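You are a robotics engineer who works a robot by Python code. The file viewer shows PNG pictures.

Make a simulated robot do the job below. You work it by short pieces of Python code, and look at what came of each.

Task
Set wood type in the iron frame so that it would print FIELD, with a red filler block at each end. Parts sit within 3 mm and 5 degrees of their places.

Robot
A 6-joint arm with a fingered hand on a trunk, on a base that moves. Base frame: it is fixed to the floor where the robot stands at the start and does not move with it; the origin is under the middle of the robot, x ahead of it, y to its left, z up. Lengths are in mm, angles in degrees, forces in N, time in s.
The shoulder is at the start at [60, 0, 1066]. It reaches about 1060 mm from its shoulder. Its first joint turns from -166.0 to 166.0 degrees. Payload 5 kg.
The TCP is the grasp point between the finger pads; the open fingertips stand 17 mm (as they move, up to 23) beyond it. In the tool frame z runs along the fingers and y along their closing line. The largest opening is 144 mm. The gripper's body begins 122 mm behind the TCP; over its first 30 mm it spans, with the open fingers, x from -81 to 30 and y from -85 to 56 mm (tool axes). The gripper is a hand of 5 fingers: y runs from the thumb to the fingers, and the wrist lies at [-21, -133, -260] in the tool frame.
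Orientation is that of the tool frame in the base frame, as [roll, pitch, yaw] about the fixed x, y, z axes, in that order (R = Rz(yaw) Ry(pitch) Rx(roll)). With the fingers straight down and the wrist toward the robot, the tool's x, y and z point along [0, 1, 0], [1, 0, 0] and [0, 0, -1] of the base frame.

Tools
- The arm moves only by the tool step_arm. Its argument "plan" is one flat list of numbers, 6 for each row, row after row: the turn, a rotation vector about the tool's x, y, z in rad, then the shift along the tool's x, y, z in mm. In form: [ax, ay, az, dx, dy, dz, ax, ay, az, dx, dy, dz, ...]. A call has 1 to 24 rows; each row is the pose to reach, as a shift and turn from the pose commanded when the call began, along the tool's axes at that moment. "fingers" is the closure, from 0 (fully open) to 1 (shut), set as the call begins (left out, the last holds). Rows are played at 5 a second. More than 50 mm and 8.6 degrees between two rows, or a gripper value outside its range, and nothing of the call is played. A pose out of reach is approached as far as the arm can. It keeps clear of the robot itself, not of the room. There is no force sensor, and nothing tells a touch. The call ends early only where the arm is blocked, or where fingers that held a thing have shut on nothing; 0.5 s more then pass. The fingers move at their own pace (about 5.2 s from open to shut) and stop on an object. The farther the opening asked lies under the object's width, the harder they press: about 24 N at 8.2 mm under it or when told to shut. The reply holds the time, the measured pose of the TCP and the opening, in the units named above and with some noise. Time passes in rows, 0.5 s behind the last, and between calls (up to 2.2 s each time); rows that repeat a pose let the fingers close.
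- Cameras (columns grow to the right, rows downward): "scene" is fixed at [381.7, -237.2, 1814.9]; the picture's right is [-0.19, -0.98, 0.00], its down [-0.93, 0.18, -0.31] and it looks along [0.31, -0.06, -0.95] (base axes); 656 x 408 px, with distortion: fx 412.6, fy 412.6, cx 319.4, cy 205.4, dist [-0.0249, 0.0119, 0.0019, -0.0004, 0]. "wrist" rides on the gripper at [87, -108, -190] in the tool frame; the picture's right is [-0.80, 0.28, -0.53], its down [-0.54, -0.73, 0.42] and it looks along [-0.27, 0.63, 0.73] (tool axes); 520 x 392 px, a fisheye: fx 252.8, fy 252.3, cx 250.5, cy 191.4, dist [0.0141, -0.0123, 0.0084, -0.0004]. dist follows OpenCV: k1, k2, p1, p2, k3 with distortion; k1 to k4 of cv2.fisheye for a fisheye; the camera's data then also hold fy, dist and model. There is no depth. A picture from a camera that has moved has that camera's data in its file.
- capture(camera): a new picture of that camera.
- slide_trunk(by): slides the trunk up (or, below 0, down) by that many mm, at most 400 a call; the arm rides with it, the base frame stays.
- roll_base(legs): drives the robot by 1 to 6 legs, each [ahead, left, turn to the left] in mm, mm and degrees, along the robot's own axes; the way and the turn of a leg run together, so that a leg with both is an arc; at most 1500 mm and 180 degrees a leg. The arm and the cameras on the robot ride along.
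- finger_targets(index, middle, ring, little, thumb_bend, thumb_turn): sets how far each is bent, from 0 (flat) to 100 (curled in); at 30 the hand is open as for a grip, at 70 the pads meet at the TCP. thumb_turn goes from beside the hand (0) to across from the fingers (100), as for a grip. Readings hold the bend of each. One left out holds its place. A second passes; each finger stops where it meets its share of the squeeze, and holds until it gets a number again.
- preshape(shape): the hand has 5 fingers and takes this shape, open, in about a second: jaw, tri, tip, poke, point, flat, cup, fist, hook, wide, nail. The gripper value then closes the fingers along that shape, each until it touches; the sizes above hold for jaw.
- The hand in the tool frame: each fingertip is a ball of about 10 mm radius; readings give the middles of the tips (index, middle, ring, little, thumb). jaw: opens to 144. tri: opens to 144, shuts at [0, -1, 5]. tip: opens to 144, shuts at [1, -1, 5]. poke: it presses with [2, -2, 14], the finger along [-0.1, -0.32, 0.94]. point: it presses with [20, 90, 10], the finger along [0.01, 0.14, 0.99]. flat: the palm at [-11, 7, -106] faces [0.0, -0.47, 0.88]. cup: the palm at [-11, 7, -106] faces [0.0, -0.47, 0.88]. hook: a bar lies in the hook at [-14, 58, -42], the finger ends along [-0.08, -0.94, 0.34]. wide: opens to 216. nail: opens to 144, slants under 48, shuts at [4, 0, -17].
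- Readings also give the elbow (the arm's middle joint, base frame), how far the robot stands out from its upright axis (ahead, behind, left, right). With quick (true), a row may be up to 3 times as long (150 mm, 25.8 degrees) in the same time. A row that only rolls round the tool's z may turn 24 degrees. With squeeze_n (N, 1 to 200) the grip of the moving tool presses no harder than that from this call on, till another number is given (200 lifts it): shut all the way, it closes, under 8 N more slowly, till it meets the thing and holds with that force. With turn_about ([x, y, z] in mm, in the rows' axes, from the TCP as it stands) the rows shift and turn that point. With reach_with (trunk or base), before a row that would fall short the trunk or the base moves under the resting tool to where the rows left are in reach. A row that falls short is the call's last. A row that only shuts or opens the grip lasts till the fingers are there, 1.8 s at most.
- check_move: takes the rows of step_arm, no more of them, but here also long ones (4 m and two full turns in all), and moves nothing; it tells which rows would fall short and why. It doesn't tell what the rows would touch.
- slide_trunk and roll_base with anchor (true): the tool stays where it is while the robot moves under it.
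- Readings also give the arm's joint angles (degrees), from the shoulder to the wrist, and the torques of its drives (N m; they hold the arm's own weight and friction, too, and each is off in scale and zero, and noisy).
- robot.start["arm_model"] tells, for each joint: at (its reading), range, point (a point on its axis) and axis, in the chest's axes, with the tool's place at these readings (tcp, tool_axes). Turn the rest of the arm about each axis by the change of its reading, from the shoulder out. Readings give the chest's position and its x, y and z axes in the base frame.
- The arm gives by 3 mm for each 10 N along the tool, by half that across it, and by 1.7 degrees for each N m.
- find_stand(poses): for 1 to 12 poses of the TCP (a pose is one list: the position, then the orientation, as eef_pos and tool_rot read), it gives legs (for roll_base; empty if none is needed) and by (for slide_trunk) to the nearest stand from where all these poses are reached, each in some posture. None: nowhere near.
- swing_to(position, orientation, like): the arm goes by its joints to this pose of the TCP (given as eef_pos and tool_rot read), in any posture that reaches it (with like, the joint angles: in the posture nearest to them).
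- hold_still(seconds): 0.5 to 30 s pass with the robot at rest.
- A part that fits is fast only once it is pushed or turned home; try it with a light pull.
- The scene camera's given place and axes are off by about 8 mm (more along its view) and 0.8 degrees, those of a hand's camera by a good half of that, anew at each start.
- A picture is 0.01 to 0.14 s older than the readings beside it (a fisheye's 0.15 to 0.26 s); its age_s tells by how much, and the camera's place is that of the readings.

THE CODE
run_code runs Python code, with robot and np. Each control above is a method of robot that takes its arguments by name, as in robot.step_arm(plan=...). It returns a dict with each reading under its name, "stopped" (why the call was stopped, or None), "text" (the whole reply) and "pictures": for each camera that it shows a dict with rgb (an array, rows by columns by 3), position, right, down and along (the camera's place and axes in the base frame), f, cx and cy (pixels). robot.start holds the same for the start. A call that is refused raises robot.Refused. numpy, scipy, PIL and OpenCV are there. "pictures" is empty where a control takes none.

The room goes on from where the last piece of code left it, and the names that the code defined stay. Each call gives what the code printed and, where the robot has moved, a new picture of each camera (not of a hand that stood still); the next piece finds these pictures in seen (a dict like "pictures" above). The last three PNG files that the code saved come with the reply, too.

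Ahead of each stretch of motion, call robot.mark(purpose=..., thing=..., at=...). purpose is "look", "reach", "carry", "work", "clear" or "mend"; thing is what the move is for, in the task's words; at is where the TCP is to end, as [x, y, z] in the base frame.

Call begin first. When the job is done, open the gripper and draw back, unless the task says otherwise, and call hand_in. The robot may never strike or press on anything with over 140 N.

Request:
begin()

```text
The code runs in /workdir/runs/start0.
time: 0.0
eef_pos: [245.5, -428.6, 1047.7]
tool_rot: [-179.9, 0.1, 90.1]
opening: 143.6
shape: jaw
bend: [30.0, 30.0, 30.0, 30.0, 30.0, 97.0]
fingertips: [[9.0, 81.1, 5.1], [-16.2, 82.4, 6.7], [-38.0, 83.2, 0.5], [-60.7, 80.0, -25.6], [0.3, -82.6, 3.2]]
joint angles: [83.3, 2.4, 0.0, 108.3, 15.9, 82.5, -121.4]
joint torques: [-0.18, -20.1, -0.38, -16.21, 2.66, 1.1, 0.26]
elbow: [68.2, -52.4, 1419.3]
trunk travel left (down, up): [-475.0, 115.0]
robot x, y, heading: [2.1, -3.5, 0.0]
stands out: [353.0, 319.0, 319.0, 517.0]
chest position: [0.7, -0.4, 1065.3]
chest axes: [[1.0, 0.0, 0.0001], [0.0, 1.0, 0.0007], [-0.0001, -0.0007, 1.0]]
at 0 s; pictures: scene, wrist
```

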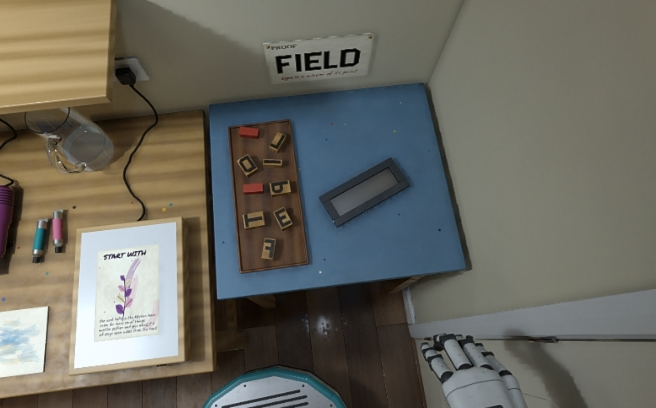

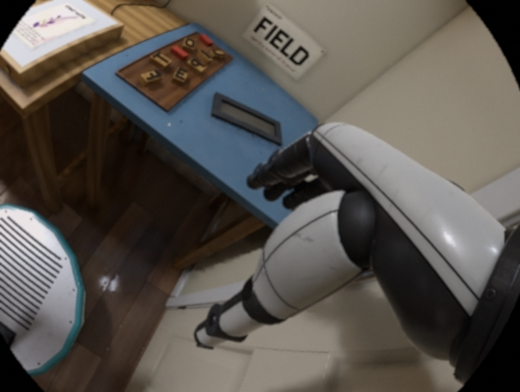

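```python
import cv2, numpy as np
from PIL import Image
print(robot.start.keys())
for k,v in robot.start.items():
    if k not in('pictures','text'): print(k,v)
for c,p in robot.start['pictures'].items():
    print(c,{k:v for k,v in p.items() if k!='rgb'})
ims=[robot.capture(camera='scene')['pictures']['scene']['rgb'].astype(float) for i in range(12)]
sc=np.mean(ims,0)
def crop(im,x0,y0,x1,y1,s,name,g=1.0):
    c=np.clip(im[y0:y1,x0:x1].astype(np.float32),0,255)
    c=cv2.resize(c,None,fx=s,fy=s,interpolation=cv2.INTER_CUBIC)
    c=255*(np.clip(c,0,255)/255)**g
    Image.fromarray(c.astype(np.uint8)).save(name)
crop(sc,220,110,320,280,7,'a.png',0.7)
crop(sc,305,140,425,240,8,'b.png',0.7)
crop(sc,250,20,390,100,7,'c.png',1)
```

```text
dict_keys(['stopped', 'text', 'time', 'eef_pos', 'tool_rot', 'opening', 'shape', 'bend', 'fingertips', 'joint angles', 'joint torques', 'elbow', 'trunk travel left (down, up)', 'robot x, y, heading', 'stands out', 'chest position', 'chest axes', 'pictures', 'arm_model'])
stopped None
time 0.0
eef_pos [245.5, -428.6, 1047.7]
tool_rot [-179.9, 0.1, 90.1]
opening 143.6
shape jaw
bend [30.0, 30.0, 30.0, 30.0, 30.0, 97.0]
fingertips [[9.0, 81.1, 5.1], [-16.2, 82.4, 6.7], [-38.0, 83.2, 0.5], [-60.7, 80.0, -25.6], [0.3, -82.6, 3.2]]
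joint angles [83.3, 2.4, 0.0, 108.3, 15.9, 82.5, -121.4]
joint torques [-0.18, -20.1, -0.38, -16.21, 2.66, 1.1, 0.26]
elbow [68.2, -52.4, 1419.3]
trunk travel left (down, up) [-475.0, 115.0]
robot x, y, heading [2.1, -3.5, 0.0]
stands out [353.0, 319.0, 319.0, 517.0]
chest position [0.7, -0.4, 1065.3]
chest axes [[1.0, 0.0, 0.0001], [0.0, 1.0, 0.0007], [-0.0001, -0.0007, 1.0]]
arm_model {'at': [83.33, 2.36, 0.0, 108.34, 15.9, 82.5, -121.36], 'range': [[-164.0, 164.0], [-84.0, 118.0], [0.0, 0.0], [2.0, 147.0], [-164.0, 164.0], [-164.0, 164.0], [-172.0, 172.0]], 'point': [[60.1, 0.6, -171.4], [60.1, 0.8, 0.2], [60.7, -3.5, 106.3], [66.4, -52.3, 352.1], [82.3, -188.0, 342.4], [112.6, -447.3, 244.0], [154.7, -447.4, 188.0]], 'axis': [[-0.0001, -0.0007, -1.0], [0.9932, 0.1161, -0.0002], [0.0, 0.0, 0.0], [0.9932, 0.1161, -0.0002], [0.1086, -0.9294, -0.3528], [0.8912, -0.4513, 0.0453], [0.6013, -0.001, -0.799]], 'slides': [False, False, False, False, False, False, False], 'tcp': [245.7, -426.3, -16.3], 'tool_axes': [[0.0008, 1.0, -0.0007], [1.0, -0.0008, -0.0006], [-0.0006, -0.0007, -1.0]]}
scene {'position': array([ 381.7, -237.2, 1814.9]), 'right': array([-0.1948, -0.9808,  0.    ]), 'down': array([-0.9313,  0.185 , -0.3138]), 'along': array([ 0.3078, -0.0611, -0.9495]), 'f': 412.6, 'cx': 319.4, 'cy': 205.4, 'fy': 412.6, 'dist': array([-0.0249,  0.0119,  0.0019, -0.0004,  0.    ]), 'model': 'radial', 'age_s': 0.115}
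wrist {'position': array([ 136.8, -340.9, 1238.5]), 'right': array([ 0.2831, -0.7974,  0.5329]), 'down': array([-0.7262, -0.5411, -0.424 ]), 'along': array([ 0.6264, -0.2669, -0.7323]), 'f': 252.8, 'cx': 250.5, 'cy': 191.4, 'fy': 252.3, 'dist': array([ 0.0141, -0.0123,  0.0084, -0.0004]), 'model': 'fisheye', 'age_s': 0.256}
at 0 s; pictures: a.png, b.png, c.png
```

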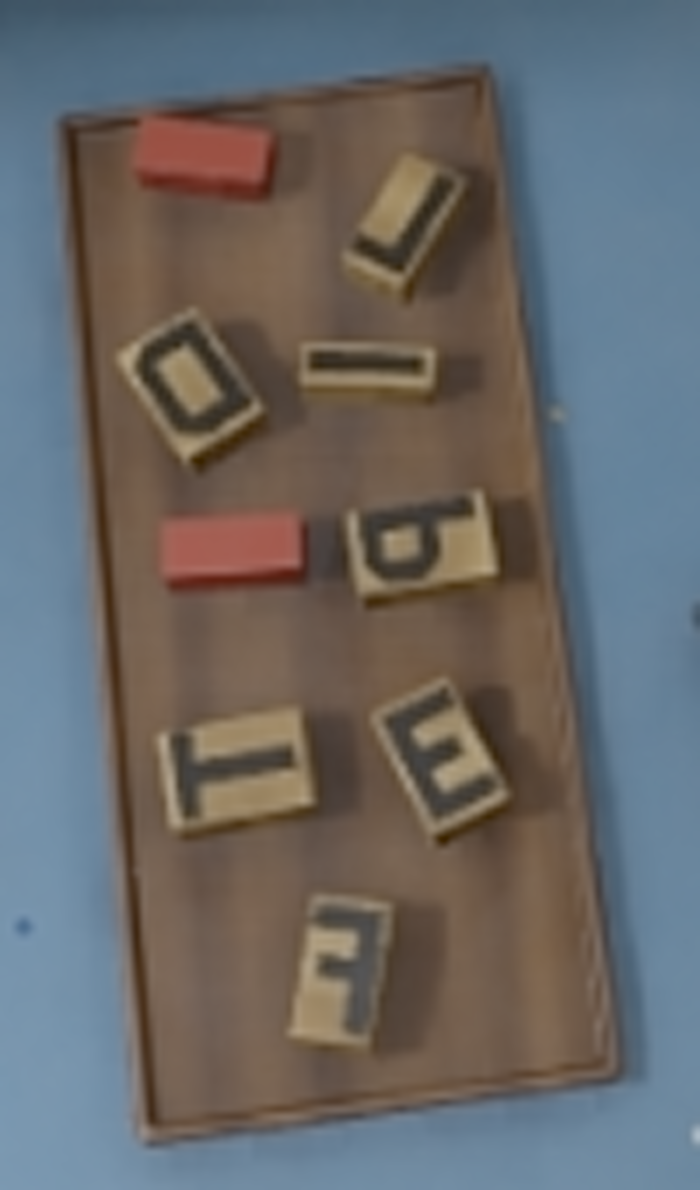

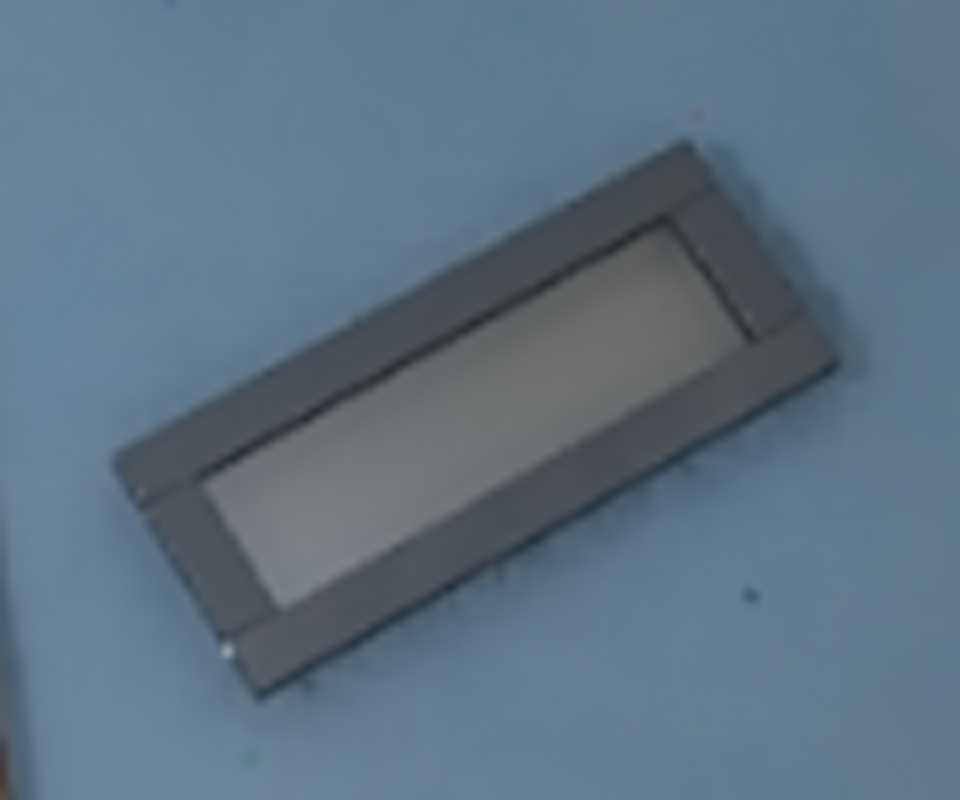

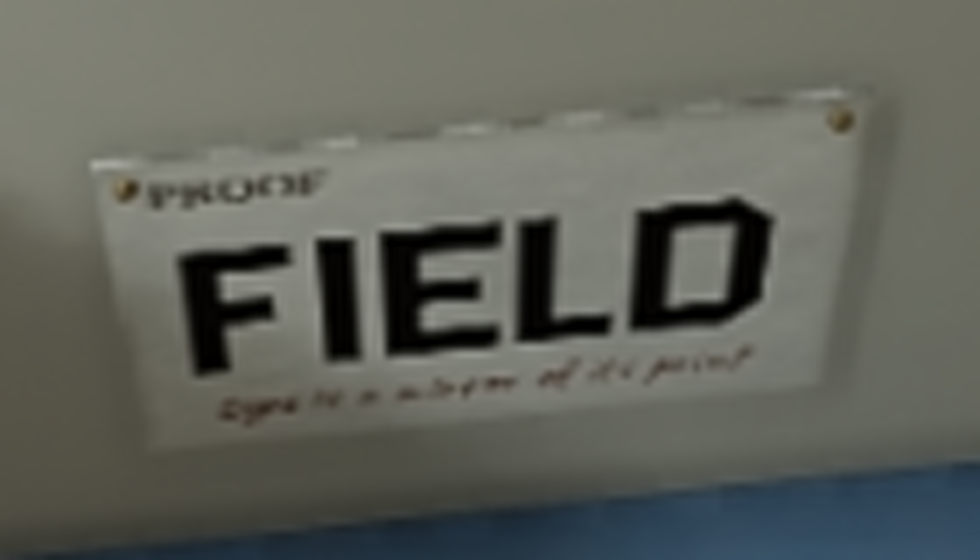

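```python
from scipy.spatial.transform import Rotation as Rot
from scipy.optimize import least_squares
def grab(cam,n=10):
    ps=[robot.capture(camera=cam) for i in range(n)]
    p=dict(ps[-1]['pictures'][cam])
    p['rgb']=np.mean([q['pictures'][cam]['rgb'].astype(float) for q in ps],0)
    for k in('position','right','down','along'):
        p[k]=np.mean([q['pictures'][cam][k] for q in ps],0)
    p['reads']=[{k:v for k,v in q.items() if k not in('pictures','text')} for q in ps]
    return p
def camR(c):
    R=np.stack([c['right'],c['down'],c['along']],1)
    u,s,vt=np.linalg.svd(R); return u@vt
def Kof(c): return np.array([[c['f'],0,c['cx']],[0,c['fy'],c['cy']],[0,0,1.]])
def proj(c,P):
    P=np.atleast_2d(np.array(P,float))
    X=(P-c['position'])@camR(c)
    d=c['dist']
    if c['model']=='fisheye':
        r=np.hypot(X[:,0],X[:,1])+1e-12; th=np.arctan2(r,X[:,2])
        td=th*(1+d[0]*th**2+d[1]*th**4+d[2]*th**6+d[3]*th**8)
        return np.stack([c['cx']+c['f']*td*X[:,0]/r,c['cy']+c['fy']*td*X[:,1]/r],1)
    x=X[:,0]/X[:,2];y=X[:,1]/X[:,2];r2=x*x+y*y
    k=1+d[0]*r2+d[1]*r2**2+d[4]*r2**3
    xd=x*k+2*d[2]*x*y+d[3]*(r2+2*x*x); yd=y*k+d[2]*(r2+2*y*y)+2*d[3]*x*y
    return np.stack([c['cx']+c['f']*xd,c['cy']+c['fy']*yd],1)
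def ray(c,uv):
    uv=np.array(uv,float).reshape(-1,1,2)
    if c['model']=='fisheye':
        x=(uv[:,0,0]-c['cx'])/c['f'];y=(uv[:,0,1]-c['cy'])/c['fy'];td=np.hypot(x,y)+1e-12;th=td.copy();d=c['dist']
        for i in range(20): th=td/(1+d[0]*th**2+d[1]*th**4+d[2]*th**6+d[3]*th**8)
        v=np.stack([np.sin(th)*x/td,np.sin(th)*y/td,np.cos(th)],1)
    else:
        n=cv2.undistortPoints(uv,Kof(c),np.array(c['dist']))[:,0]
        v=np.c_[n,np.ones(len(n))];v/=np.linalg.norm(v,axis=1)[:,None]
    return v@camR(c).T
def onz(c,uv,z):
    v=ray(c,uv);t=(z-c['position'][2])/v[:,2]
    return c['position']+v*t[:,None]
def tri(obs):
    A=np.zeros((3,3));b=np.zeros(3)
    for c,uv in obs:
        v=ray(c,uv)[0];M=np.eye(3)-np.outer(v,v);A+=M;b+=M@c['position']
    P=np.linalg.solve(A,b)
    return P,[np.round(proj(c,P)[0]-uv,1) for c,uv in obs]
S0=grab('scene',16);W0=grab('wrist',16)
print(W0['reads'][-1])
print(np.std([r['eef_pos'] for r in W0['reads']],0) if 'eef_pos' in W0['reads'][0] else None)
crop(W0['rgb'],100,20,300,160,5,'a.png',0.7)
```

```text
{'stopped': None, 'taken': ''}
None
at 0 s; pictures: a.png
```

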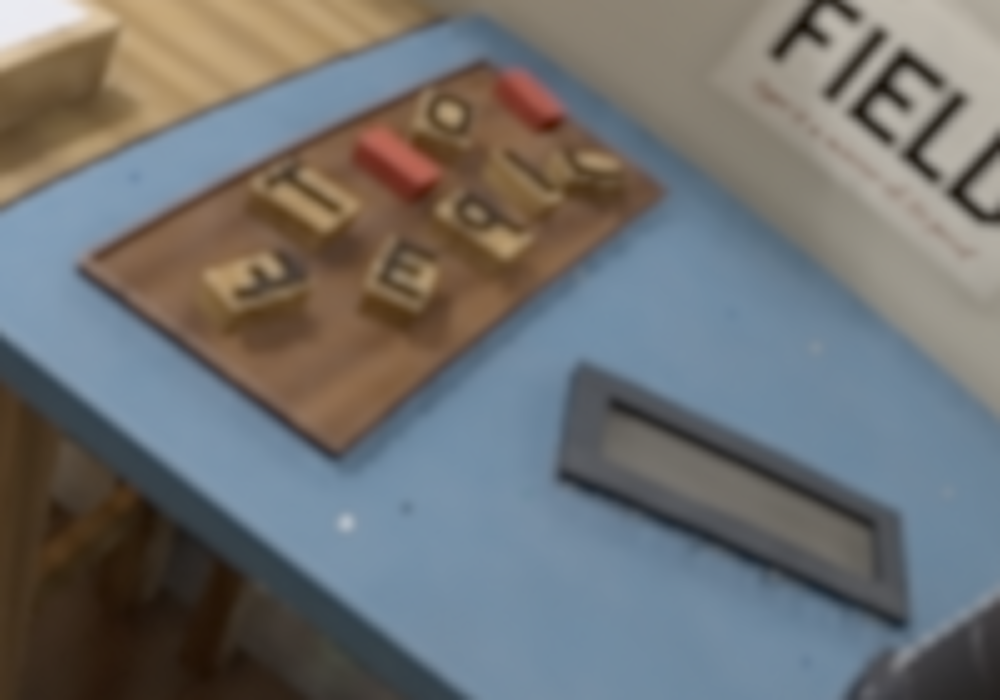

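```python
def px(x0,y0,s): return lambda X,Y: np.array([x0+(X+.5)/s-.5,y0+(Y+.5)/s-.5])
a=px(220,110,7);b=px(305,140,8);w=px(100,20,5)
pairs={'trayNL':(a(140,1138),w(80,265)),'trayNR':(a(622,1075),w(337,452)),'trayFL':(a(60,118),w(485,62)),'trayFR':(a(490,66),w(666,188)),
'frFL':(b(112,460),w(580,362)),'frNL':(b(259,696),w(558,470)),'frNR':(b(840,360),w(906,617)),'frFR':(b(690,139),w(902,512)),
'spot':(np.array([320.3,271.8]),w(346,521)),'red2':(a(233,541),w(398,153)),'red1':(a(207,150),w(531,93)),'T':(a(237,765),w(305,195)),'F':(a(342,968),w(255,278))}
for k,(s_,w_) in pairs.items():
    P,r=tri([(S0,s_),(W0,w_)]);print(k,P.round(1),r)
crop(S0['rgb'],200,70,480,310,4,'a.png',0.7)
```

```text
trayNL [571.1 -71.6 819.5] [array([-2.9,  2.5]), array([3.4, 0.7])]
trayNR [ 562.2 -238.3  818.1] [array([-3.1,  1.8]), array([3.4, 1.1])]
trayFL [972.2 -94.5 819.2] [array([-2.6,  1.4]), array([2. , 0.8])]
trayFR [ 961.1 -260.4  821.3] [array([-3.2,  1.3]), array([2.5, 1.1])]
frFL [ 725.  -297.1  820.8] [array([-2.3,  1. ]), array([2.1, 0.9])]
frNL [ 640.1 -326.2  818.2] [array([-2.7,  1.1]), array([2.7, 1.1])]
frNR [ 715.5 -534.4  818. ] [array([-2.8,  0.4]), array([2.1, 1.2])]
frFR [ 800.  -507.1  819.7] [array([-2.2,  0.4]), array([1.6, 0.9])]
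spot [ 537.5 -262.5  809.3] [array([-3.1,  1.7]), array([3.6, 1.2])]
red2 [ 776.1 -134.9  837.8] [array([-3.5,  2.1]), array([3.2, 1.1])]
red1 [ 936.4 -147.8  836.8] [array([-3.4,  1.8]), array([2.8, 1.1])]
T [ 692.2 -124.4  836.8] [array([-3.4,  2.2]), array([3.4, 1.1])]
F [ 612.6 -149.1  836.9] [array([-3.6,  2.5]), array([3.9, 1.1])]
at 0 s; pictures: a.png
```

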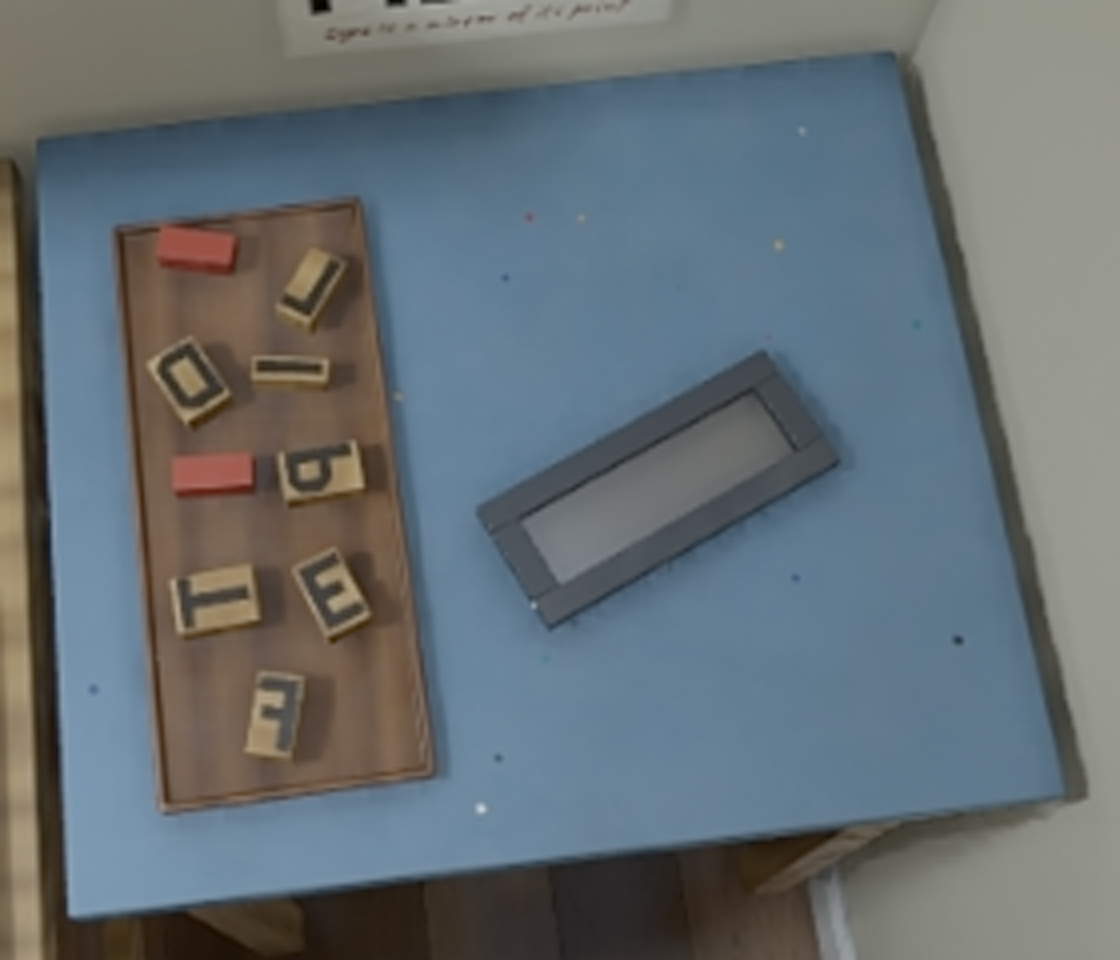

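```python
def ortho(c,xr,yr,z,s,name=None,g=0.7,grid=50):
    # picture: up = +x, right = -y
    xs=np.arange(xr[1],xr[0],-1/s);ys=np.arange(yr[1],yr[0],-1/s)
    Y,X=np.meshgrid(ys,xs)
    uv=proj(c,np.stack([X.ravel(),Y.ravel(),np.full(X.size,z)],1)).astype(np.float32)
    o=cv2.remap(c['rgb'].astype(np.float32),uv[:,0].reshape(X.shape),uv[:,1].reshape(X.shape),cv2.INTER_CUBIC)
    o=(255*(np.clip(o,0,255)/255)**g).astype(np.uint8).copy()
    if grid:
        for x in range(int(np.ceil(xr[0]/grid)*grid),int(xr[1]),grid):
            r=int(round((xr[1]-x)*s));cv2.line(o,(0,r),(12,r),(255,255,0),1);cv2.putText(o,str(x),(14,r+4),0,0.4,(255,255,0),1)
            for y in range(int(np.ceil(yr[0]/grid)*grid),int(yr[1]),grid):
                cc=int(round((yr[1]-y)*s));cv2.drawMarker(o,(cc,r),(255,255,0),0,5,1)
        for y in range(int(np.ceil(yr[0]/grid)*grid),int(yr[1]),grid):
            cc=int(round((yr[1]-y)*s));cv2.line(o,(cc,0),(cc,12),(255,255,0),1);cv2.putText(o,str(y),(cc-15,24),0,0.4,(255,255,0),1)
    if name: Image.fromarray(o).save(name)
    return o
ortho(S0,(540,1000),(-560,-50),837,2.4,'a.png');
```

```text
at 0 s; pictures: a.png
```

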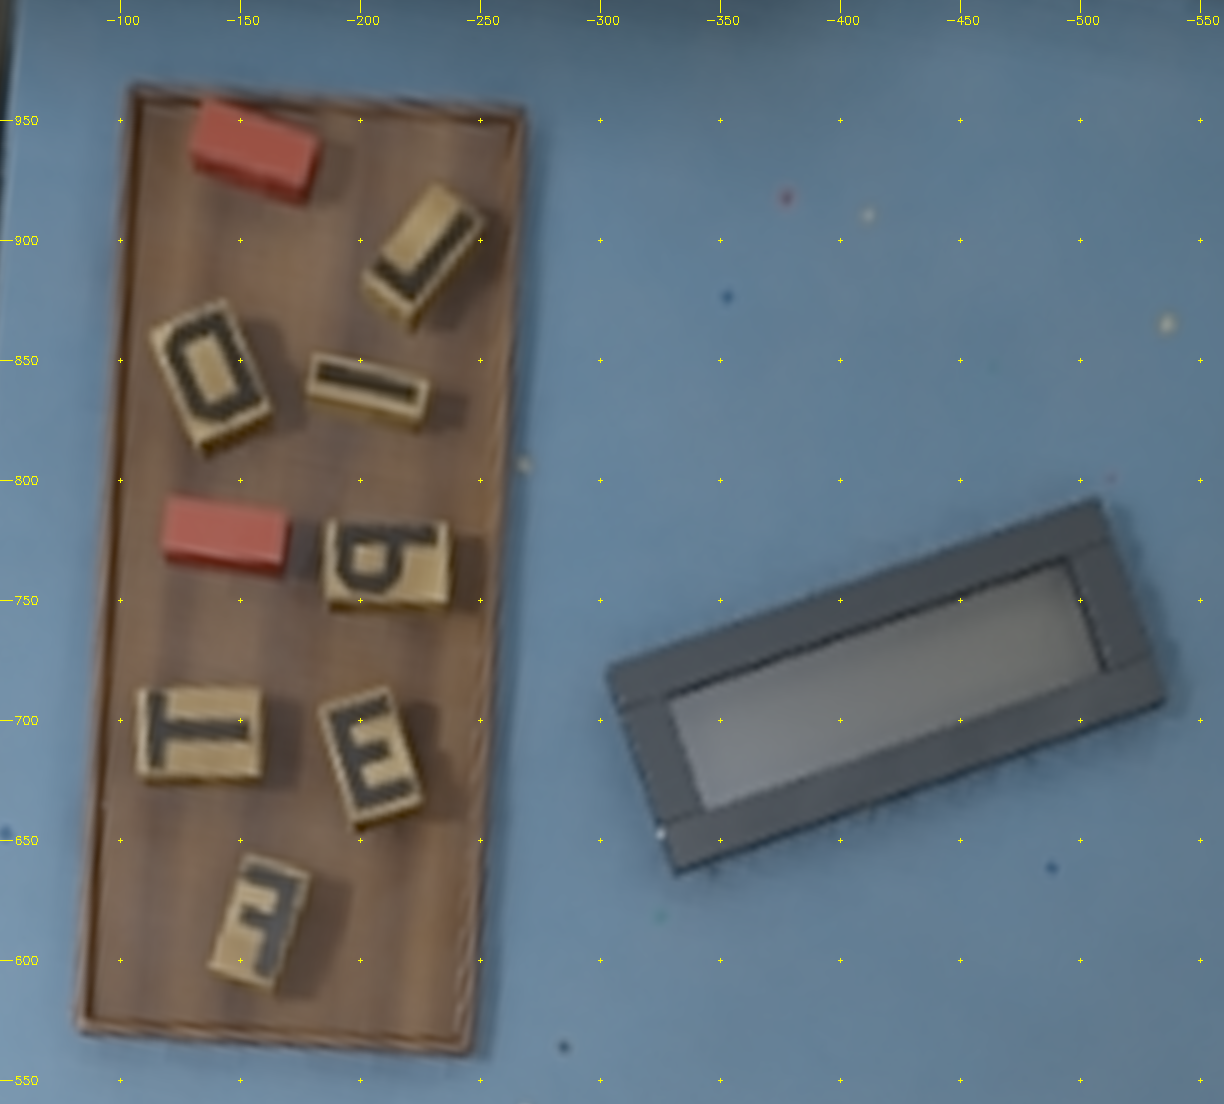

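```python
AM=robot.start['arm_model']
def fk(q,chest=np.array([0.7,-0.4,1065.3]),full=False):
    R=np.eye(3);t=np.zeros(3);pts=[]
    for i in range(7):
        ax=np.array(AM['axis'][i]);p=np.array(AM['point'][i])
        pts.append(R@p+t+chest)
        if np.linalg.norm(ax)<.5: continue
        Ri=Rot.from_rotvec(ax/np.linalg.norm(ax)*np.radians(q[i]-AM['at'][i])).as_matrix()
        t=t+R@(p-Ri@p);R=R@Ri
    P=R@np.array(AM['tcp'])+t+chest;Rt=R@np.array(AM['tool_axes']).T
    return (P,Rt,pts) if full else (P,Rt)
def Rdown(psi,tilt=0,side=0):
    # psi: heading of tool y in the base frame
    return (Rot.from_euler('xyz',[180,0,90+psi],degrees=True)*Rot.from_euler('xy',[tilt,side],degrees=True)).as_matrix()
idx=[0,1,3,4,5,6]
lo=np.array([AM['range'][i][0] for i in idx]);hi=np.array([AM['range'][i][1] for i in idx])
def ik(P,R,q0,chest):
    def f(x):
        q=np.zeros(7);q[idx]=x;p,r=fk(q,chest)
        return np.r_[p-P,300*Rot.from_matrix(r@R.T).as_rotvec()]
    s=least_squares(f,np.clip(np.array(q0)[idx],lo+.01,hi-.01),bounds=(lo,hi))
    q=np.zeros(7);q[idx]=s.x
    return q,np.linalg.norm(s.fun)
q0=np.array(AM['at'])
print(fk(q0),Rdown(0))
def follow(q,P0,psi0,P1,psi1,chest,n=12):
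    worst=0
    for s in np.linspace(0,1,n+1)[1:]:
        q,e=ik(np.array(P0)*(1-s)+np.array(P1)*s,Rdown(psi0*(1-s)+psi1*s),q,chest);worst=max(worst,e)
    return q,e,worst
for sh in ([0,0,0],[90,0,0],[90,-150,0],[90,-150,-100]):
    ch=np.array([0.7,-0.4,1065.3])+sh
    print('shift',sh)
    P0=np.array([245.5,-428.6,1047.7])+sh
    qa,e,wv=follow(q0,P0,0,[650,-300,900],0,ch)
    for nm,P,psi in [('red1',[940,-155,830],-18),('red1L',[940,-155,830],72),('red1R',[940,-155,830],-108),('L',[895,-226,830],-40),('I',[840,-203,830],77),('I',[840,-203,830],-103),('E',[685,-204,830],109),('E',[685,-204,830],-71),('E',[685,-204,830],199),('E',[685,-204,830],-161),('fr',[720,-420,830],19),('fr',[720,-420,830],109),('fr',[720,-420,830],-71),('frR',[745,-495,830],109),('frR',[745,-495,830],-71)]:
        q,e,wv=follow(qa,[650,-300,900],0,P,psi,ch)
        print(nm,psi,q.round(0),round(e,1),round(wv,1))
```

```text
(array([ 246.4, -426.7, 1049. ]), array([[ 8.e-04,  1.e+00, -6.e-04],
       [ 1.e+00, -8.e-04, -7.e-04],
       [-7.e-04, -6.e-04, -1.e+00]])) [[ 2.22044605e-16  1.00000000e+00  1.22464680e-16]
 [ 1.00000000e+00 -2.22044605e-16 -2.46519033e-32]
 [ 0.00000000e+00  1.22464680e-16 -1.00000000e+00]]
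shift [0, 0, 0]
red1 -18 [ 10.  72.   0.  30. -20.  48.  -1.] 0.0 0.0
red1L 72 [  19.   82.    0.   12.   12.   88. -121.] 98.7 98.7
red1R -108 [  1.  82.   0.  12. -67. 101.  76.] 95.0 95.0
L -40 [ 12.  64.   0.  45. -38.  47.  31.] 0.0 0.0
I 77 [  24.   82.    0.   12.    4.  105. -135.] 52.6 52.6
I -103 [  5.  82.   0.  12. -72. 109.  64.] 17.0 17.0
E 109 [  24.   65.    0.   43.  -14.  117. -172.] 25.9 25.9
E -71 [  9.  35.   0.  97. -65.  49.  88.] 0.0 0.0
E 199 [   1.   40.    0.  103.  -58.   59. -172.] 230.0 230.0
E -161 [ 11.  71.   0.  31. -73. 141.  94.] 0.0 0.0
fr 19 [ 42.  61.   0.  50.  22.  65. -98.] 0.0 0.0
fr 109 [  35.   74.    0.   24.  -17.  115. -172.] 120.1 120.1
fr -71 [ 27.  50.   0.  71. -54.  45.  61.] 0.0 0.0
frR 109 [  38.   76.    0.   20.  -17.  110. -172.] 162.0 162.0
frR -71 [ 31.  61.   0.  50. -47.  51.  46.] 0.0 0.0
shift [90, 0, 0]
red1 -18 [ 12.  50.   0.  70. -17.  27.   7.] 0.0 0.0
red1L 72 [  21.   82.    0.   12.    6.  101. -126.] 38.0 38.0
red1R -108 [  2.  82.   0.  12. -73. 114.  69.] 30.6 30.6
L -40 [ 14.  46.   0.  77. -43.  31.  45.] 0.0 0.0
I 77 [  26.   73.    0.   29.    1.  108. -142.] 0.0 0.0
I -103 [  6.  56.   0.  60. -64.  88.  86.] 0.0 0.0
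E 109 [  27.   49.    0.   71.   -9.  104. -172.] 25.5 25.5
E -71 [ 10.  24.   0. 115. -71.  43.  98.] 0.0 0.0
E 199 [   2.   33.    0.  115.  -58.   58. -172.] 206.8 206.8
E -161 [ 12.  50.   0.  71. -55. 113. 117.] 0.0 0.0
fr 19 [  47.   48.    0.   73.   29.   60. -109.] 0.0 0.0
fr 109 [  37.   65.    0.   42.  -19.  110. -172.] 103.2 103.2
fr -71 [ 31.  38.   0.  92. -59.  35.  71.] 0.0 0.0
frR 109 [  40.   70.    0.   32.  -19.  110. -172.] 137.7 137.7
frR -71 [ 35.  47.   0.  76. -50.  38.  56.] 0.0 0.0
shift [90, -150, 0]
red1 -18 [ -1.  48.   0.  74. -35.  29.  34.] 0.0 0.0
red1L 72 [  10.   82.    0.   12.    7.   97. -116.] 9.3 9.3
red1R -108 [ -9.  82.   0.  12. -75. 121.  73.] 37.7 37.7
L -40 [  1.  43.   0.  82. -55.  38.  64.] 0.0 0.0
I 77 [  15.   57.    0.   58.   15.   85. -132.] 0.0 0.0
I -103 [ -7.  56.   0.  59. -64.  97.  91.] 0.0 0.0
E 109 [  16.   42.    0.   84.    2.   95. -166.] 0.0 0.0
E -71 [ -8.  23.   0. 116. -68.  55. 104.] 0.0 0.0
E 199 [ -13.   33.    0.  110.  -45.   67. -172.] 189.2 189.2
E -161 [ -1.  47.   0.  75. -48. 114. 127.] 0.0 0.0
fr 19 [  37.   34.    0.   98.   42.   44. -108.] 0.0 0.0
fr 109 [  30.   58.    0.   55.  -14.  110. -172.] 47.0 47.0
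fr -71 [ 17.  30.   0. 105. -68.  41.  89.] 0.0 0.0
frR 109 [  33.   65.    0.   42.  -17.  113. -172.] 76.1 76.1
frR -71 [ 23.  36.   0.  95. -63.  40.  78.] 0.0 0.0
shift [90, -150, -100]
red1 -18 [ -1.  41.   0.  71. -31.  40.  23.] 0.0 0.0
red1L 72 [  10.   75.    0.   12.    4.  104. -115.] 16.2 16.2
red1R -108 [ -9.  75.   0.  12. -81. 130.  64.] 44.6 44.6
L -40 [  1.  36.   0.  79. -48.  47.  50.] 0.0 0.0
I 77 [  15.   51.    0.   54.    9.   95. -130.] 0.0 0.0
I -103 [ -7.  50.   0.  55. -69. 108.  80.] 0.0 0.0
E 109 [  16.   35.    0.   81.   -4.  107. -167.] 0.0 0.0
E -71 [ -8.  13.   0. 113. -63.  65.  88.] 0.0 0.0
E 199 [ -15.   23.    0.  112.  -46.   75. -172.] 218.5 218.5
E -161 [ -1.  40.   0.  72. -58. 129. 116.] 0.0 0.0
fr 19 [ 37.  26.   0.  95.  30.  53. -98.] 0.0 0.0
fr 109 [  29.   50.    0.   56.  -17.  118. -172.] 58.4 58.4
fr -71 [ 17.  21.   0. 102. -59.  50.  72.] 0.0 0.0
frR 109 [  33.   56.    0.   44.  -19.  119. -172.] 88.8 88.8
frR -71 [ 23.  28.   0.  92. -55.  49.  63.] 0.0 0.0
at 0 s; pictures: none, as the robot has not moved
```

```python
t=px(200,70,4)
for nm,uv in [('NL',t(68,917)),('NR',t(1064,795)),('FL',t(38,140)),('FR',t(893,52))]:
    print(nm,onz(S0,uv,810).round(0))
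print('wood corner',tri([(S0,(215,371)),(W0,(23,116))]))
print('blue corner',tri([(S0,t(68,917)),(W0,(83,72))]))
crop(W0['rgb'],0,40,300,392,3,'a.png',0.45)
crop(S0['rgb'],150,260,600,408,3,'b.png',0.5)
```

```text
NL [[525. -15. 810.]]
NR [[ 479. -622.  810.]]
FL [[1060.  -57.  810.]]
FR [[1013. -664.  810.]]
wood corner (array([356.5815035 ,  23.17462002, 777.38915774]), [array([-2.8,  4.4]), array([ 4.6, -0.2])])
blue corner (array([518.83094343,  -9.27763617, 814.97432988]), [array([-2.7,  2.8]), array([3.4, 0.5])])
at 0 s; pictures: a.png, b.png
```

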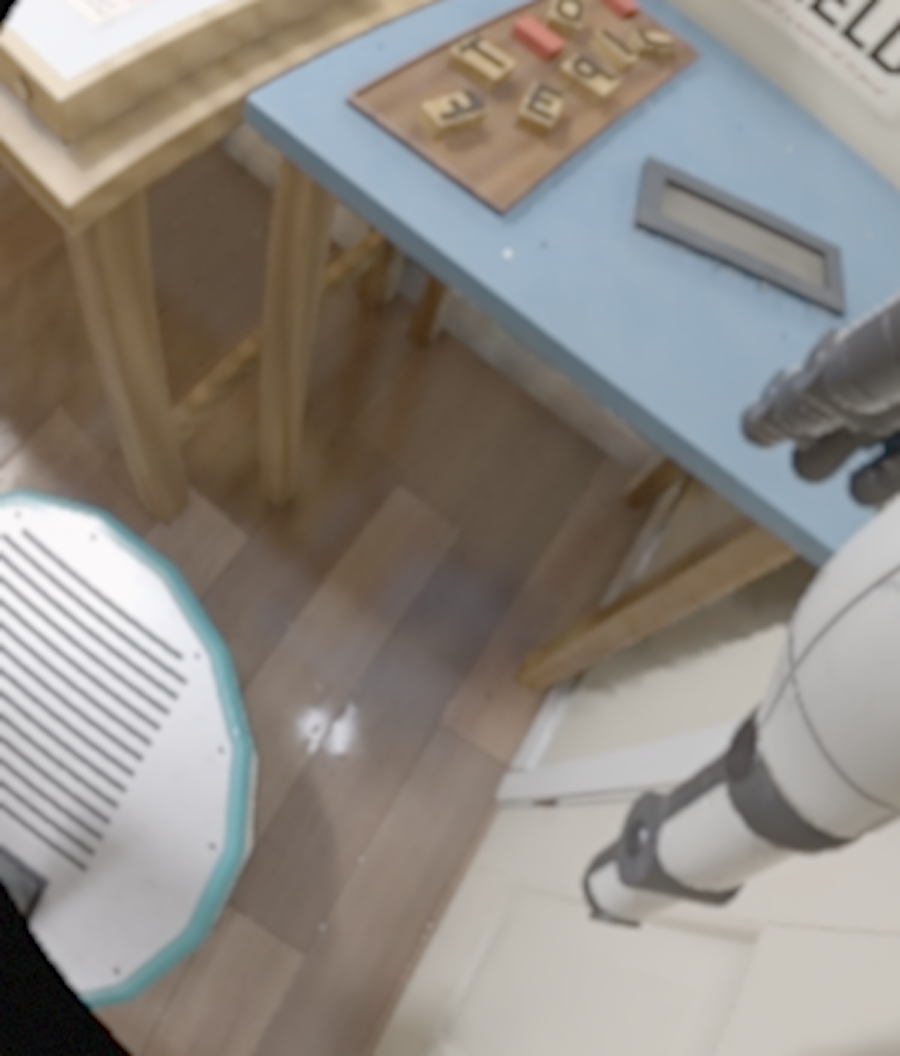

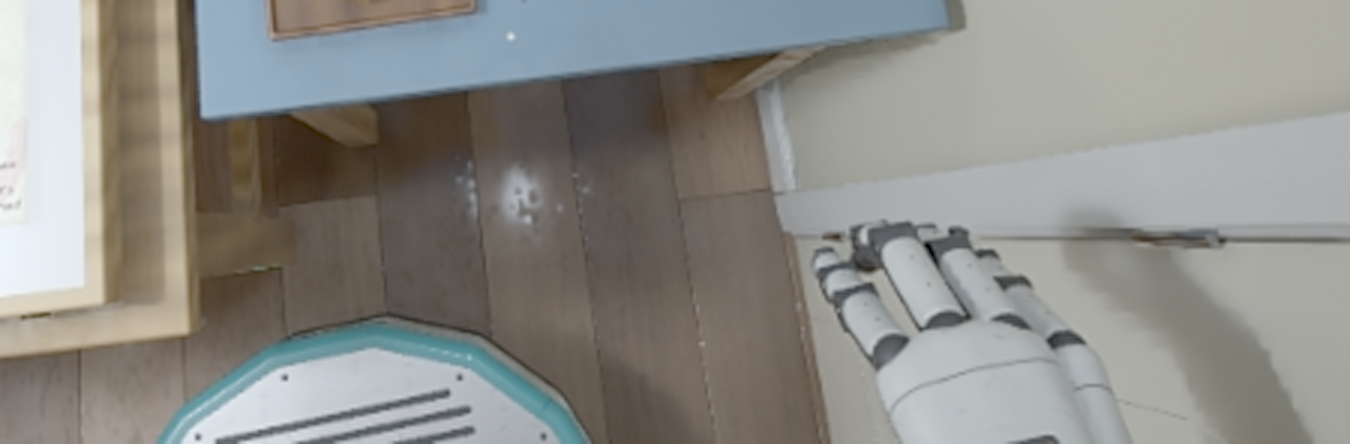

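```python
t=px(150,260,3)
for nm,uv,z in [('blue leg L',t(377,146),0),('wood leg',t(296,263),0),('blue leg R',t(714,100),0),('door frame',t(785,235),0),('door',t(825,440),0),('base front',t(385,316),200),('base r',t(580,420),200),('base r2',t(480,332),200)]:
    print(nm,onz(S0,uv,z).round(0))
for sh in ([110,-150,0],[130,-180,0],[130,-180,50]):
    ch=np.array([0.7,-0.4,1065.3])+sh
    print('shift',sh)
    P0=np.array([245.5,-428.6,1047.7])+sh
    qa,e,wv=follow(q0,P0,0,[650,-300,900],0,ch)
    for nm,P,psi in [('red1',[940,-155,835],-18),('red2',[777,-143,835],-7),('red1L',[940,-155,835],72),('D',[845,-138,835],25),('L',[895,-226,835],-40),('I',[840,-203,835],77),('E',[685,-204,835],-161),('F',[615,-158,835],-17),('fr',[720,-420,835],19),('frL',[695,-350,835],-71),('frR',[745,-495,835],-71),('frR',[745,-495,835],19)]:
        q,e,wv=follow(qa,[650,-300,900],0,P,psi,ch)
        print(nm,psi,q.round(0),round(e,1),round(wv,1))
```

```text
blue leg L [[552. -79.   0.]]
wood leg [[417.  58.   0.]]
blue leg R [[ 520. -566.    0.]]
door frame [[ 320. -619.    0.]]
door [[  57. -603.    0.]]
base front [[331. -73. 200.]]
base r [[ 171. -282.  200.]]
base r2 [[ 291. -183.  200.]]
shift [110, -150, 0]
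red1 -18 [ -1.  44.   0.  80. -37.  27.  37.] 0.0 0.0
red2 -7 [ -0.  22.   0. 116. -45.   7.  47.] 0.0 0.0
red1L 72 [  10.   73.    0.   27.   10.   93. -118.] 0.0 0.0
D 25 [  6.  34.   0.  97.  43.  28. -81.] 0.0 0.0
L -40 [  1.  40.   0.  87. -56.  36.  66.] 0.0 0.0
I 77 [  16.   52.    0.   65.   16.   83. -133.] 0.0 0.0
E -161 [ -1.  44.   0.  81. -47. 111. 129.] 0.0 0.0
F -17 [ -2.   2.   0. 145.  82. -13. -59.] 0.0 0.0
fr 19 [  38.   31.    0.  102.   43.   44. -110.] 0.0 0.0
frL -71 [ 10.  22.   0. 117. -71.  43.  98.] 0.0 0.0
frR -71 [ 24.  33.   0.  99. -64.  38.  80.] 0.0 0.0
frR 19 [  42.   41.    0.   86.   35.   52. -108.] 0.0 0.0
shift [130, -180, 0]
red1 -18 [ -4.  41.   0.  85. -42.  27.  45.] 0.0 0.0
red2 -7 [ -4.  20.   0. 120. -64.   9.  68.] 0.0 0.0
red1L 72 [   8.   64.    0.   45.   16.   83. -118.] 0.0 0.0
D 25 [  4.  31.   0. 102.  46.  25. -80.] 0.0 0.0
L -40 [ -2.  37.   0.  92. -59.  37.  72.] 0.0 0.0
I 77 [  14.   48.    0.   74.   19.   78. -133.] 0.0 0.0
E -161 [ -4.  41.   0.  86. -44. 109. 133.] 0.0 0.0
F -17 [ -8.   0.   0. 147. -99.  17. 111.] 1.6 1.6
fr 19 [  37.   27.    0.  109.   47.   42. -112.] 0.0 0.0
frL -71 [  7.  19.   0. 121. -72.  45. 101.] 0.0 0.0
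frR -71 [ 22.  29.   0. 105. -67.  38.  85.] 0.0 0.0
frR 19 [  41.   36.    0.   94.   39.   49. -110.] 0.0 0.0
shift [130, -180, 50]
red1 -18 [ -4.  46.   0.  85. -49.  22.  54.] 0.0 0.0
red2 -7 [  -0.   27.    0.  118.  164.    0. -158.] 25.7 25.7
red1L 72 [   8.   68.    0.   45.   18.   79. -119.] 0.0 0.0
D 25 [  4.  37.   0. 102.  60.  21. -93.] 0.0 0.0
L -40 [ -2.  42.   0.  92. 132. -34. -82.] 0.0 0.0
I 77 [  14.   52.    0.   74.   22.   74. -135.] 0.0 0.0
E -161 [ -8.  33.   0. 116. 164. -61.  22.] 153.6 153.6
F -17 [   5.    9.    0.  147.  164.   12. -160.] 53.7 53.7
fr 19 [  37.   33.    0.  109.   55.   39. -120.] 0.0 0.0
frL -71 [  7.  25.   0. 122. 122. -41. -46.] 0.0 31.2
frR -71 [ 22.  35.   0. 105. 124. -35. -67.] 0.0 0.0
frR 19 [  41.   41.    0.   95.   44.   45. -115.] 0.0 0.0
at 0 s; pictures: none, as the robot has not moved
```

```python
def manip(q,ch):
    p0,r0=fk(q,ch);J=[]
    for i in idx:
        qq=q.copy();qq[i]+=.1;p,r=fk(qq,ch);J.append(np.r_[p-p0,300*Rot.from_matrix(r@r0.T).as_rotvec()]/.1)
    return np.linalg.svd(np.array(J))[1][-1]
for sh in ([80,-110,-100],[100,-130,-100],[100,-130,-150]):
    ch=np.array([0.7,-0.4,1065.3])+sh
    print('shift',sh)
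    P0=np.array([245.5,-428.6,1047.7])+sh
    qa,e,wv=follow(q0,P0,0,[650,-300,900],0,ch,30)
    for nm,P,psi in [('red1',[940,-155,835],-18),('red2',[777,-143,835],-7),('red2up',[777,-143,900],-7),('red1L',[940,-155,835],72),('D',[845,-138,835],25),('L',[895,-226,835],-40),('I',[840,-203,835],77),('E',[685,-204,835],-161),('F',[615,-158,835],-17),('Fup',[615,-158,890],-17),('fr',[720,-420,835],19),('frL',[695,-350,835],-71),('frR',[745,-495,835],-71),('frR',[745,-495,835],19)]:
        q,e,wv=follow(qa,[650,-300,900],0,P,psi,ch)
        print(nm,psi,q.round(0),round(e,1),round(wv,1),round(manip(q,ch),2))
```

```text
shift [80, -110, -100]
red1 -18 [  2.  42.   0.  68. -27.  41.  16.] 0.0 0.0 1.35
red2 -7 [  4.  17.   0. 107. -10.  22.   1.] 0.0 0.0 0.83
red2up -7 [  4.  13.   0. 103. -11.  32.  -3.] 0.0 0.0 1.16
red1L 72 [  13.   74.    0.   12.    4.  104. -117.] 29.5 29.5 0.0
D 25 [ 10.  32.   0.  86.  24.  43. -70.] 0.0 0.0 1.42
L -40 [  4.  38.   0.  75. -45.  47.  44.] 0.0 0.0 1.4
I 77 [  18.   56.    0.   44.    5.  103. -132.] 0.0 0.0 0.95
E -161 [  3.  42.   0.  68. -61. 131. 111.] 0.0 0.0 1.16
F -17 [  5.  -7.   0. 135. -31.  19.  30.] 0.0 0.0 0.63
Fup -17 [  5. -12.   0. 132. -25.  29.  18.] 0.0 0.0 0.91
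fr 19 [ 39.  30.   0.  88.  27.  57. -98.] 0.0 0.0 1.71
frL -71 [ 14.  17.   0. 107. -60.  52.  74.] 0.0 0.0 1.67
frR -71 [ 26.  32.   0.  85. -52.  49.  57.] 0.0 0.0 1.5
frR 19 [ 43.  41.   0.  69.  21.  66. -99.] 0.0 0.0 1.5
shift [100, -130, -100]
red1 -18 [  0.  39.   0.  74. -29.  39.  21.] 0.0 0.0 1.34
red2 -7 [  2.  14.   0. 111. -14.  21.   7.] 0.0 0.0 0.78
red2up -7 [  2.   9.   0. 107. -14.  31.   2.] 0.0 0.0 1.11
red1L 72 [  12.   74.    0.   12.    3.  107. -117.] 12.6 12.6 0.0
D 25 [  8.  28.   0.  91.  26.  40. -69.] 0.0 0.0 1.36
L -40 [  3.  34.   0.  81. -47.  46.  48.] 0.0 0.0 1.43
I 77 [  17.   50.    0.   55.    8.   97. -132.] 0.0 0.0 1.24
E -161 [  1.  38.   0.  75. -58. 128. 116.] 0.0 0.0 1.3
F -17 [  2. -10.   0. 139. -36.  21.  37.] 0.0 0.0 0.67
Fup -17 [  2. -15.   0. 135. -29.  30.  23.] 0.0 0.0 0.93
fr 19 [ 39.  26.   0.  94.  29.  55. -99.] 0.0 0.0 1.74
frL -71 [ 12.  14.   0. 111. -61.  52.  77.] 0.0 0.0 1.69
frR -71 [ 25.  28.   0.  92. -54.  48.  60.] 0.0 0.0 1.51
frR 19 [  43.   37.    0.   77.   24.   63. -100.] 0.0 0.0 1.62
shift [100, -130, -150]
red1 -18 [  0.  36.   0.  70. -29.  45.  16.] 0.0 0.0 1.42
red2 -7 [  2.  10.   0. 108. -14.  29.   3.] 0.0 0.0 1.04
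red2up -7 [  2.   7.   0. 103. -15.  39.  -2.] 0.0 0.0 1.36
red1L 72 [  12.   70.    0.   12.    2.  110. -116.] 19.7 19.7 0.0
D 25 [  8.  25.   0.  88.  20.  46. -65.] 0.0 0.0 1.53
L -40 [  3.  32.   0.  78. -45.  51.  42.] 0.0 0.0 1.5
I 77 [  17.   48.    0.   51.    5.  103. -131.] 0.0 0.0 1.13
E -161 [  1.  36.   0.  71. -65. 138. 108.] 0.0 0.0 1.11
F -17 [  2. -15.   0. 135. -29.  29.  24.] 0.0 0.0 0.91
Fup -17 [  2. -19.   0. 130. -27.  39.  16.] 0.0 0.0 1.14
fr 19 [ 39.  23.   0.  91.  24.  61. -96.] 0.0 0.0 1.8
frL -71 [ 12.  10.   0. 108. -58.  57.  69.] 0.0 0.0 1.82
frR -71 [ 25.  25.   0.  88. -51.  53.  53.] 0.0 0.0 1.61
frR 19 [ 43.  34.   0.  74.  19.  69. -97.] 0.0 0.0 1.6
at 0 s; pictures: none, as the robot has not moved
```

```python
for i in range(4):
    r=robot.capture(camera='wrist');p=r['pictures']['wrist'];print(p['position'],p['along'],p['age_s'],p['rgb'][100,200],p['rgb'].mean())
print(r['text'])
from scipy.spatial.transform import Slerp
cmd={'P':np.array([245.5,-428.6,1047.7]),'R':Rdown(0)}
LOG=[]
def rows_for(poses):
    out=[]
    for P,R in poses:
        out+=list(Rot.from_matrix(cmd['R'].T@R).as_rotvec())+list(cmd['R'].T@(np.array(P)-cmd['P']))
    return [float(v) for v in out]
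def line(P0,R0,P1,R1,step=40,astep=7.5,ease=True):
    P0=np.array(P0,float);P1=np.array(P1,float)
    rv=Rot.from_matrix(R0.T@R1).as_rotvec()
    n=max(np.linalg.norm(P1-P0)/step,np.degrees(np.linalg.norm(rv))/astep)
    n=max(1,int(np.ceil(n*(1.25 if ease else 1))))
    s=np.arange(1,n+1)/n
    if ease: s=.5*s+.5*(3*s**2-2*s**3)
    return [(P0+(P1-P0)*k,R0@Rot.from_rotvec(rv*k).as_matrix()) for k in s]
def show(r):
    print({k:r.get(k) for k in('stopped','time','eef_pos','tool_rot','opening','fingertips','bend','joint angles','joint torques','chest position')})
def play(poses,**kw):
    r=robot.step_arm(plan=rows_for(poses),**kw)
    cmd['P']=np.array(poses[-1][0],float);cmd['R']=poses[-1][1]
    LOG.append((dict(cmd),{k:v for k,v in r.items() if k!='pictures'}))
    show(r);print('cmd',cmd['P'].round(1),Rot.from_matrix(cmd['R']).as_euler('xyz',degrees=True).round(1))
    if r['stopped']: print(r['text'])
    return r
def go(P,R=None,step=40,astep=7.5,**kw):
    return play(line(cmd['P'],cmd['R'],P,cmd['R'] if R is None else R,step,astep),**kw)
print(robot.check_move(plan=rows_for(line(cmd['P'],cmd['R'],[540,-260,1048],Rdown(0))))['text'])
```

```text
[ 136.8 -340.9 1238.5] [ 0.6264 -0.2669 -0.7323] 0.256 [ 84 111 137] 90.83189429618001
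[ 136.8 -340.9 1238.5] [ 0.6264 -0.2669 -0.7323] 0.256 [ 76 101 125] 81.46349587912088
[ 136.8 -340.9 1238.5] [ 0.6264 -0.2669 -0.7323] 0.256 [ 81 109 134] 87.69976942700157
[ 136.8 -340.9 1238.5] [ 0.6264 -0.2669 -0.7323] 0.256 [ 81 109 134] 87.8737948063841
taken
every row is in reach
fingertips at the last pose, as now bent (base frame): [[621.0, -250.0, 1044.0], [622.0, -275.0, 1043.0], [623.0, -298.0, 1049.0], [620.0, -320.0, 1075.0], [457.0, -259.0, 1046.0]]
at 0 s; pictures: scene, wrist
```

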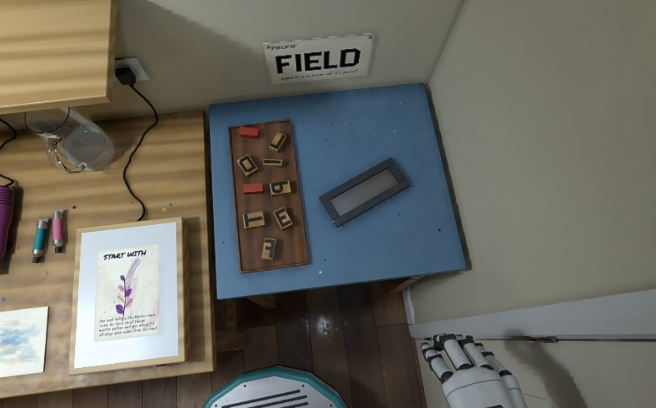

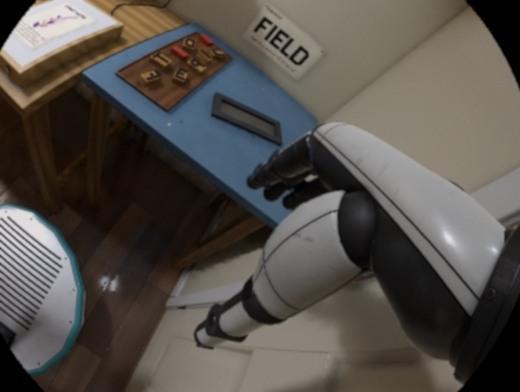

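```python
robot.mark(purpose='reach',thing='red filler block',at=[777,-140,835])
r=go([500,-200,1048],Rdown(0),step=45)
VW=[]
def snap(r,n=10,scene=True):
    w=grab('wrist',n);w.pop('reads');w['read']={k:v for k,v in r.items() if k not in('pictures','text')};w['cmd']=dict(cmd)
    if scene: 
        w['scene']=grab('scene',n)
    VW.append(w);print('view',len(VW)-1);return w
W0['read']={k:v for k,v in robot.start.items() if k not in('pictures','text')};W0['cmd']={'P':np.array([245.5,-428.6,1047.7]),'R':Rdown(0)};W0['scene']=S0;VW.append(W0)
w=snap(r)
crop(w['rgb'],0,0,520,392,2,'a.png',.7)
```

```text
{'stopped': None, 'time': 2.5, 'eef_pos': [501.6, -196.9, 1048.2], 'tool_rot': [-179.8, -0.1, 90.0], 'opening': 144.1, 'fingertips': [[9.0, 81.1, 5.1], [-16.2, 82.4, 6.7], [-38.0, 83.2, 0.5], [-60.7, 80.0, -25.6], [0.3, -82.6, 3.2]], 'bend': [30.0, 30.0, 30.0, 30.0, 30.0, 97.0], 'joint angles': [35.4, -9.3, 0.0, 120.5, 18.6, 48.7, -66.8], 'joint torques': [-0.09, -17.13, -0.22, -17.86, 1.66, -1.01, 0.27], 'chest position': [0.5, -0.5, 1066.5]}
cmd [ 500. -200. 1048.] [180.   0.  90.]
view 1
at 3 s; pictures: scene, wrist, a.png
```

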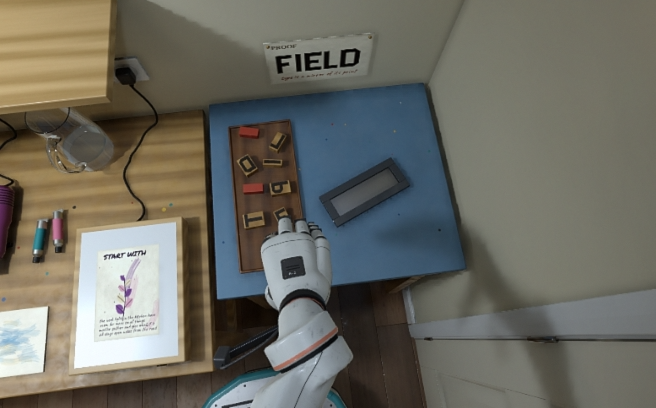

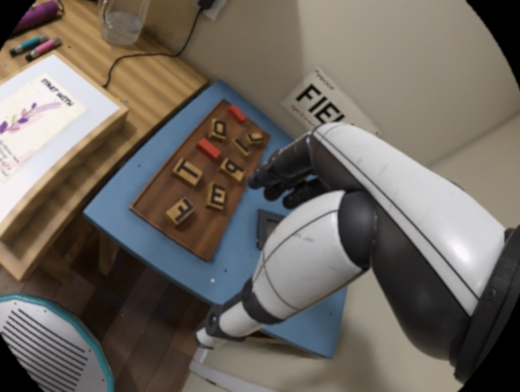

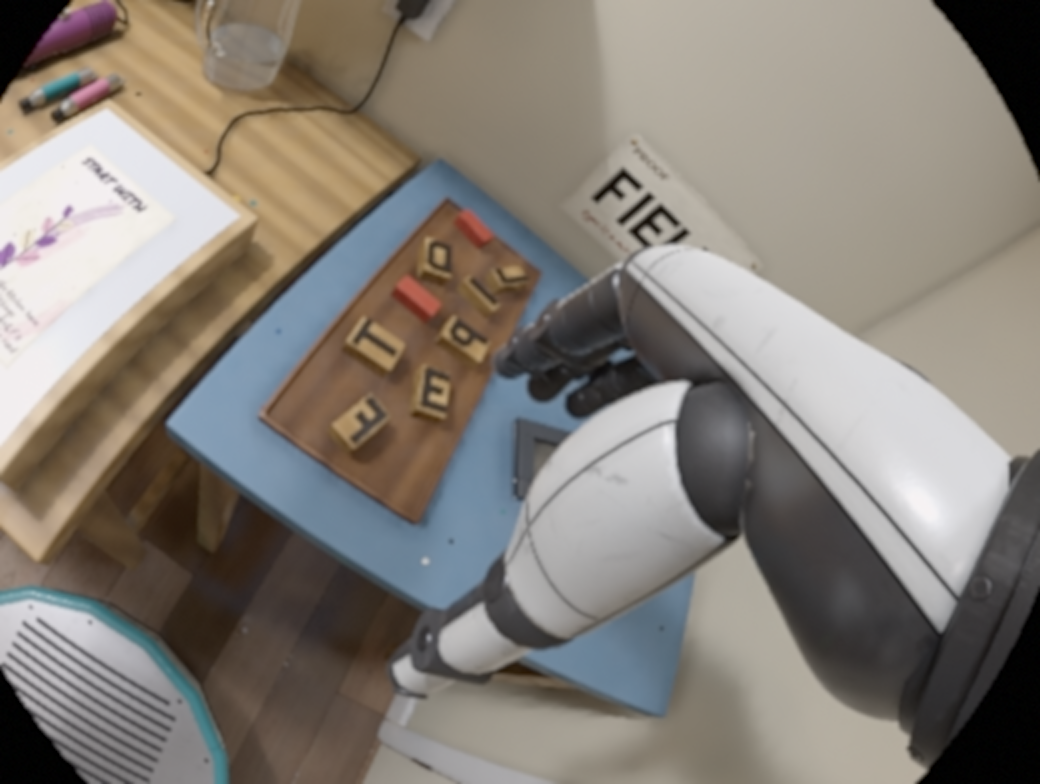

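```python
print(r['stands out'],r['robot x, y, heading'],r['chest axes'],fk(r['joint angles'],np.array(r['chest position']))[0])
r=robot.roll_base(legs=[[100,-130,0]])
print(r['text'])
w=snap(r)
```

```text
[609.0, 319.0, 319.0, 319.0] [2.1, -3.5, 0.0] [[1.0, 0.0, -0.0004], [0.0, 1.0, 0.0001], [0.0004, -0.0001, 1.0]] [ 501.29892626 -197.59245956 1049.82213073]
time: 4.2
eef_pos: [600.0, -329.0, 1047.2]
tool_rot: [-179.9, -0.2, 89.9]
opening: 144.1
shape: jaw
bend: [30.0, 30.0, 30.0, 30.0, 30.0, 97.0]
fingertips: [[9.0, 81.1, 5.1], [-16.2, 82.4, 6.7], [-38.0, 83.2, 0.5], [-61.3, 80.1, -26.8], [0.3, -82.6, 3.2]]
joint angles: [35.5, -9.3, 0.0, 120.6, 18.9, 48.6, -67.0]
joint torques: [-0.3, -16.34, -0.22, -18.12, 1.72, -0.97, 0.25]
elbow: [146.7, -119.6, 1420.5]
trunk travel left (down, up): [-475.0, 115.0]
robot x, y, heading: [96.3, -130.0, -0.0]
stands out: [609.0, 319.0, 319.0, 319.0]
chest position: [99.4, -130.2, 1067.1]
chest axes: [[1.0, -0.0016, -0.0005], [0.0016, 1.0, 0.0001], [0.0005, -0.0001, 1.0]]
view 2
at 4 s; pictures: scene, wrist
```

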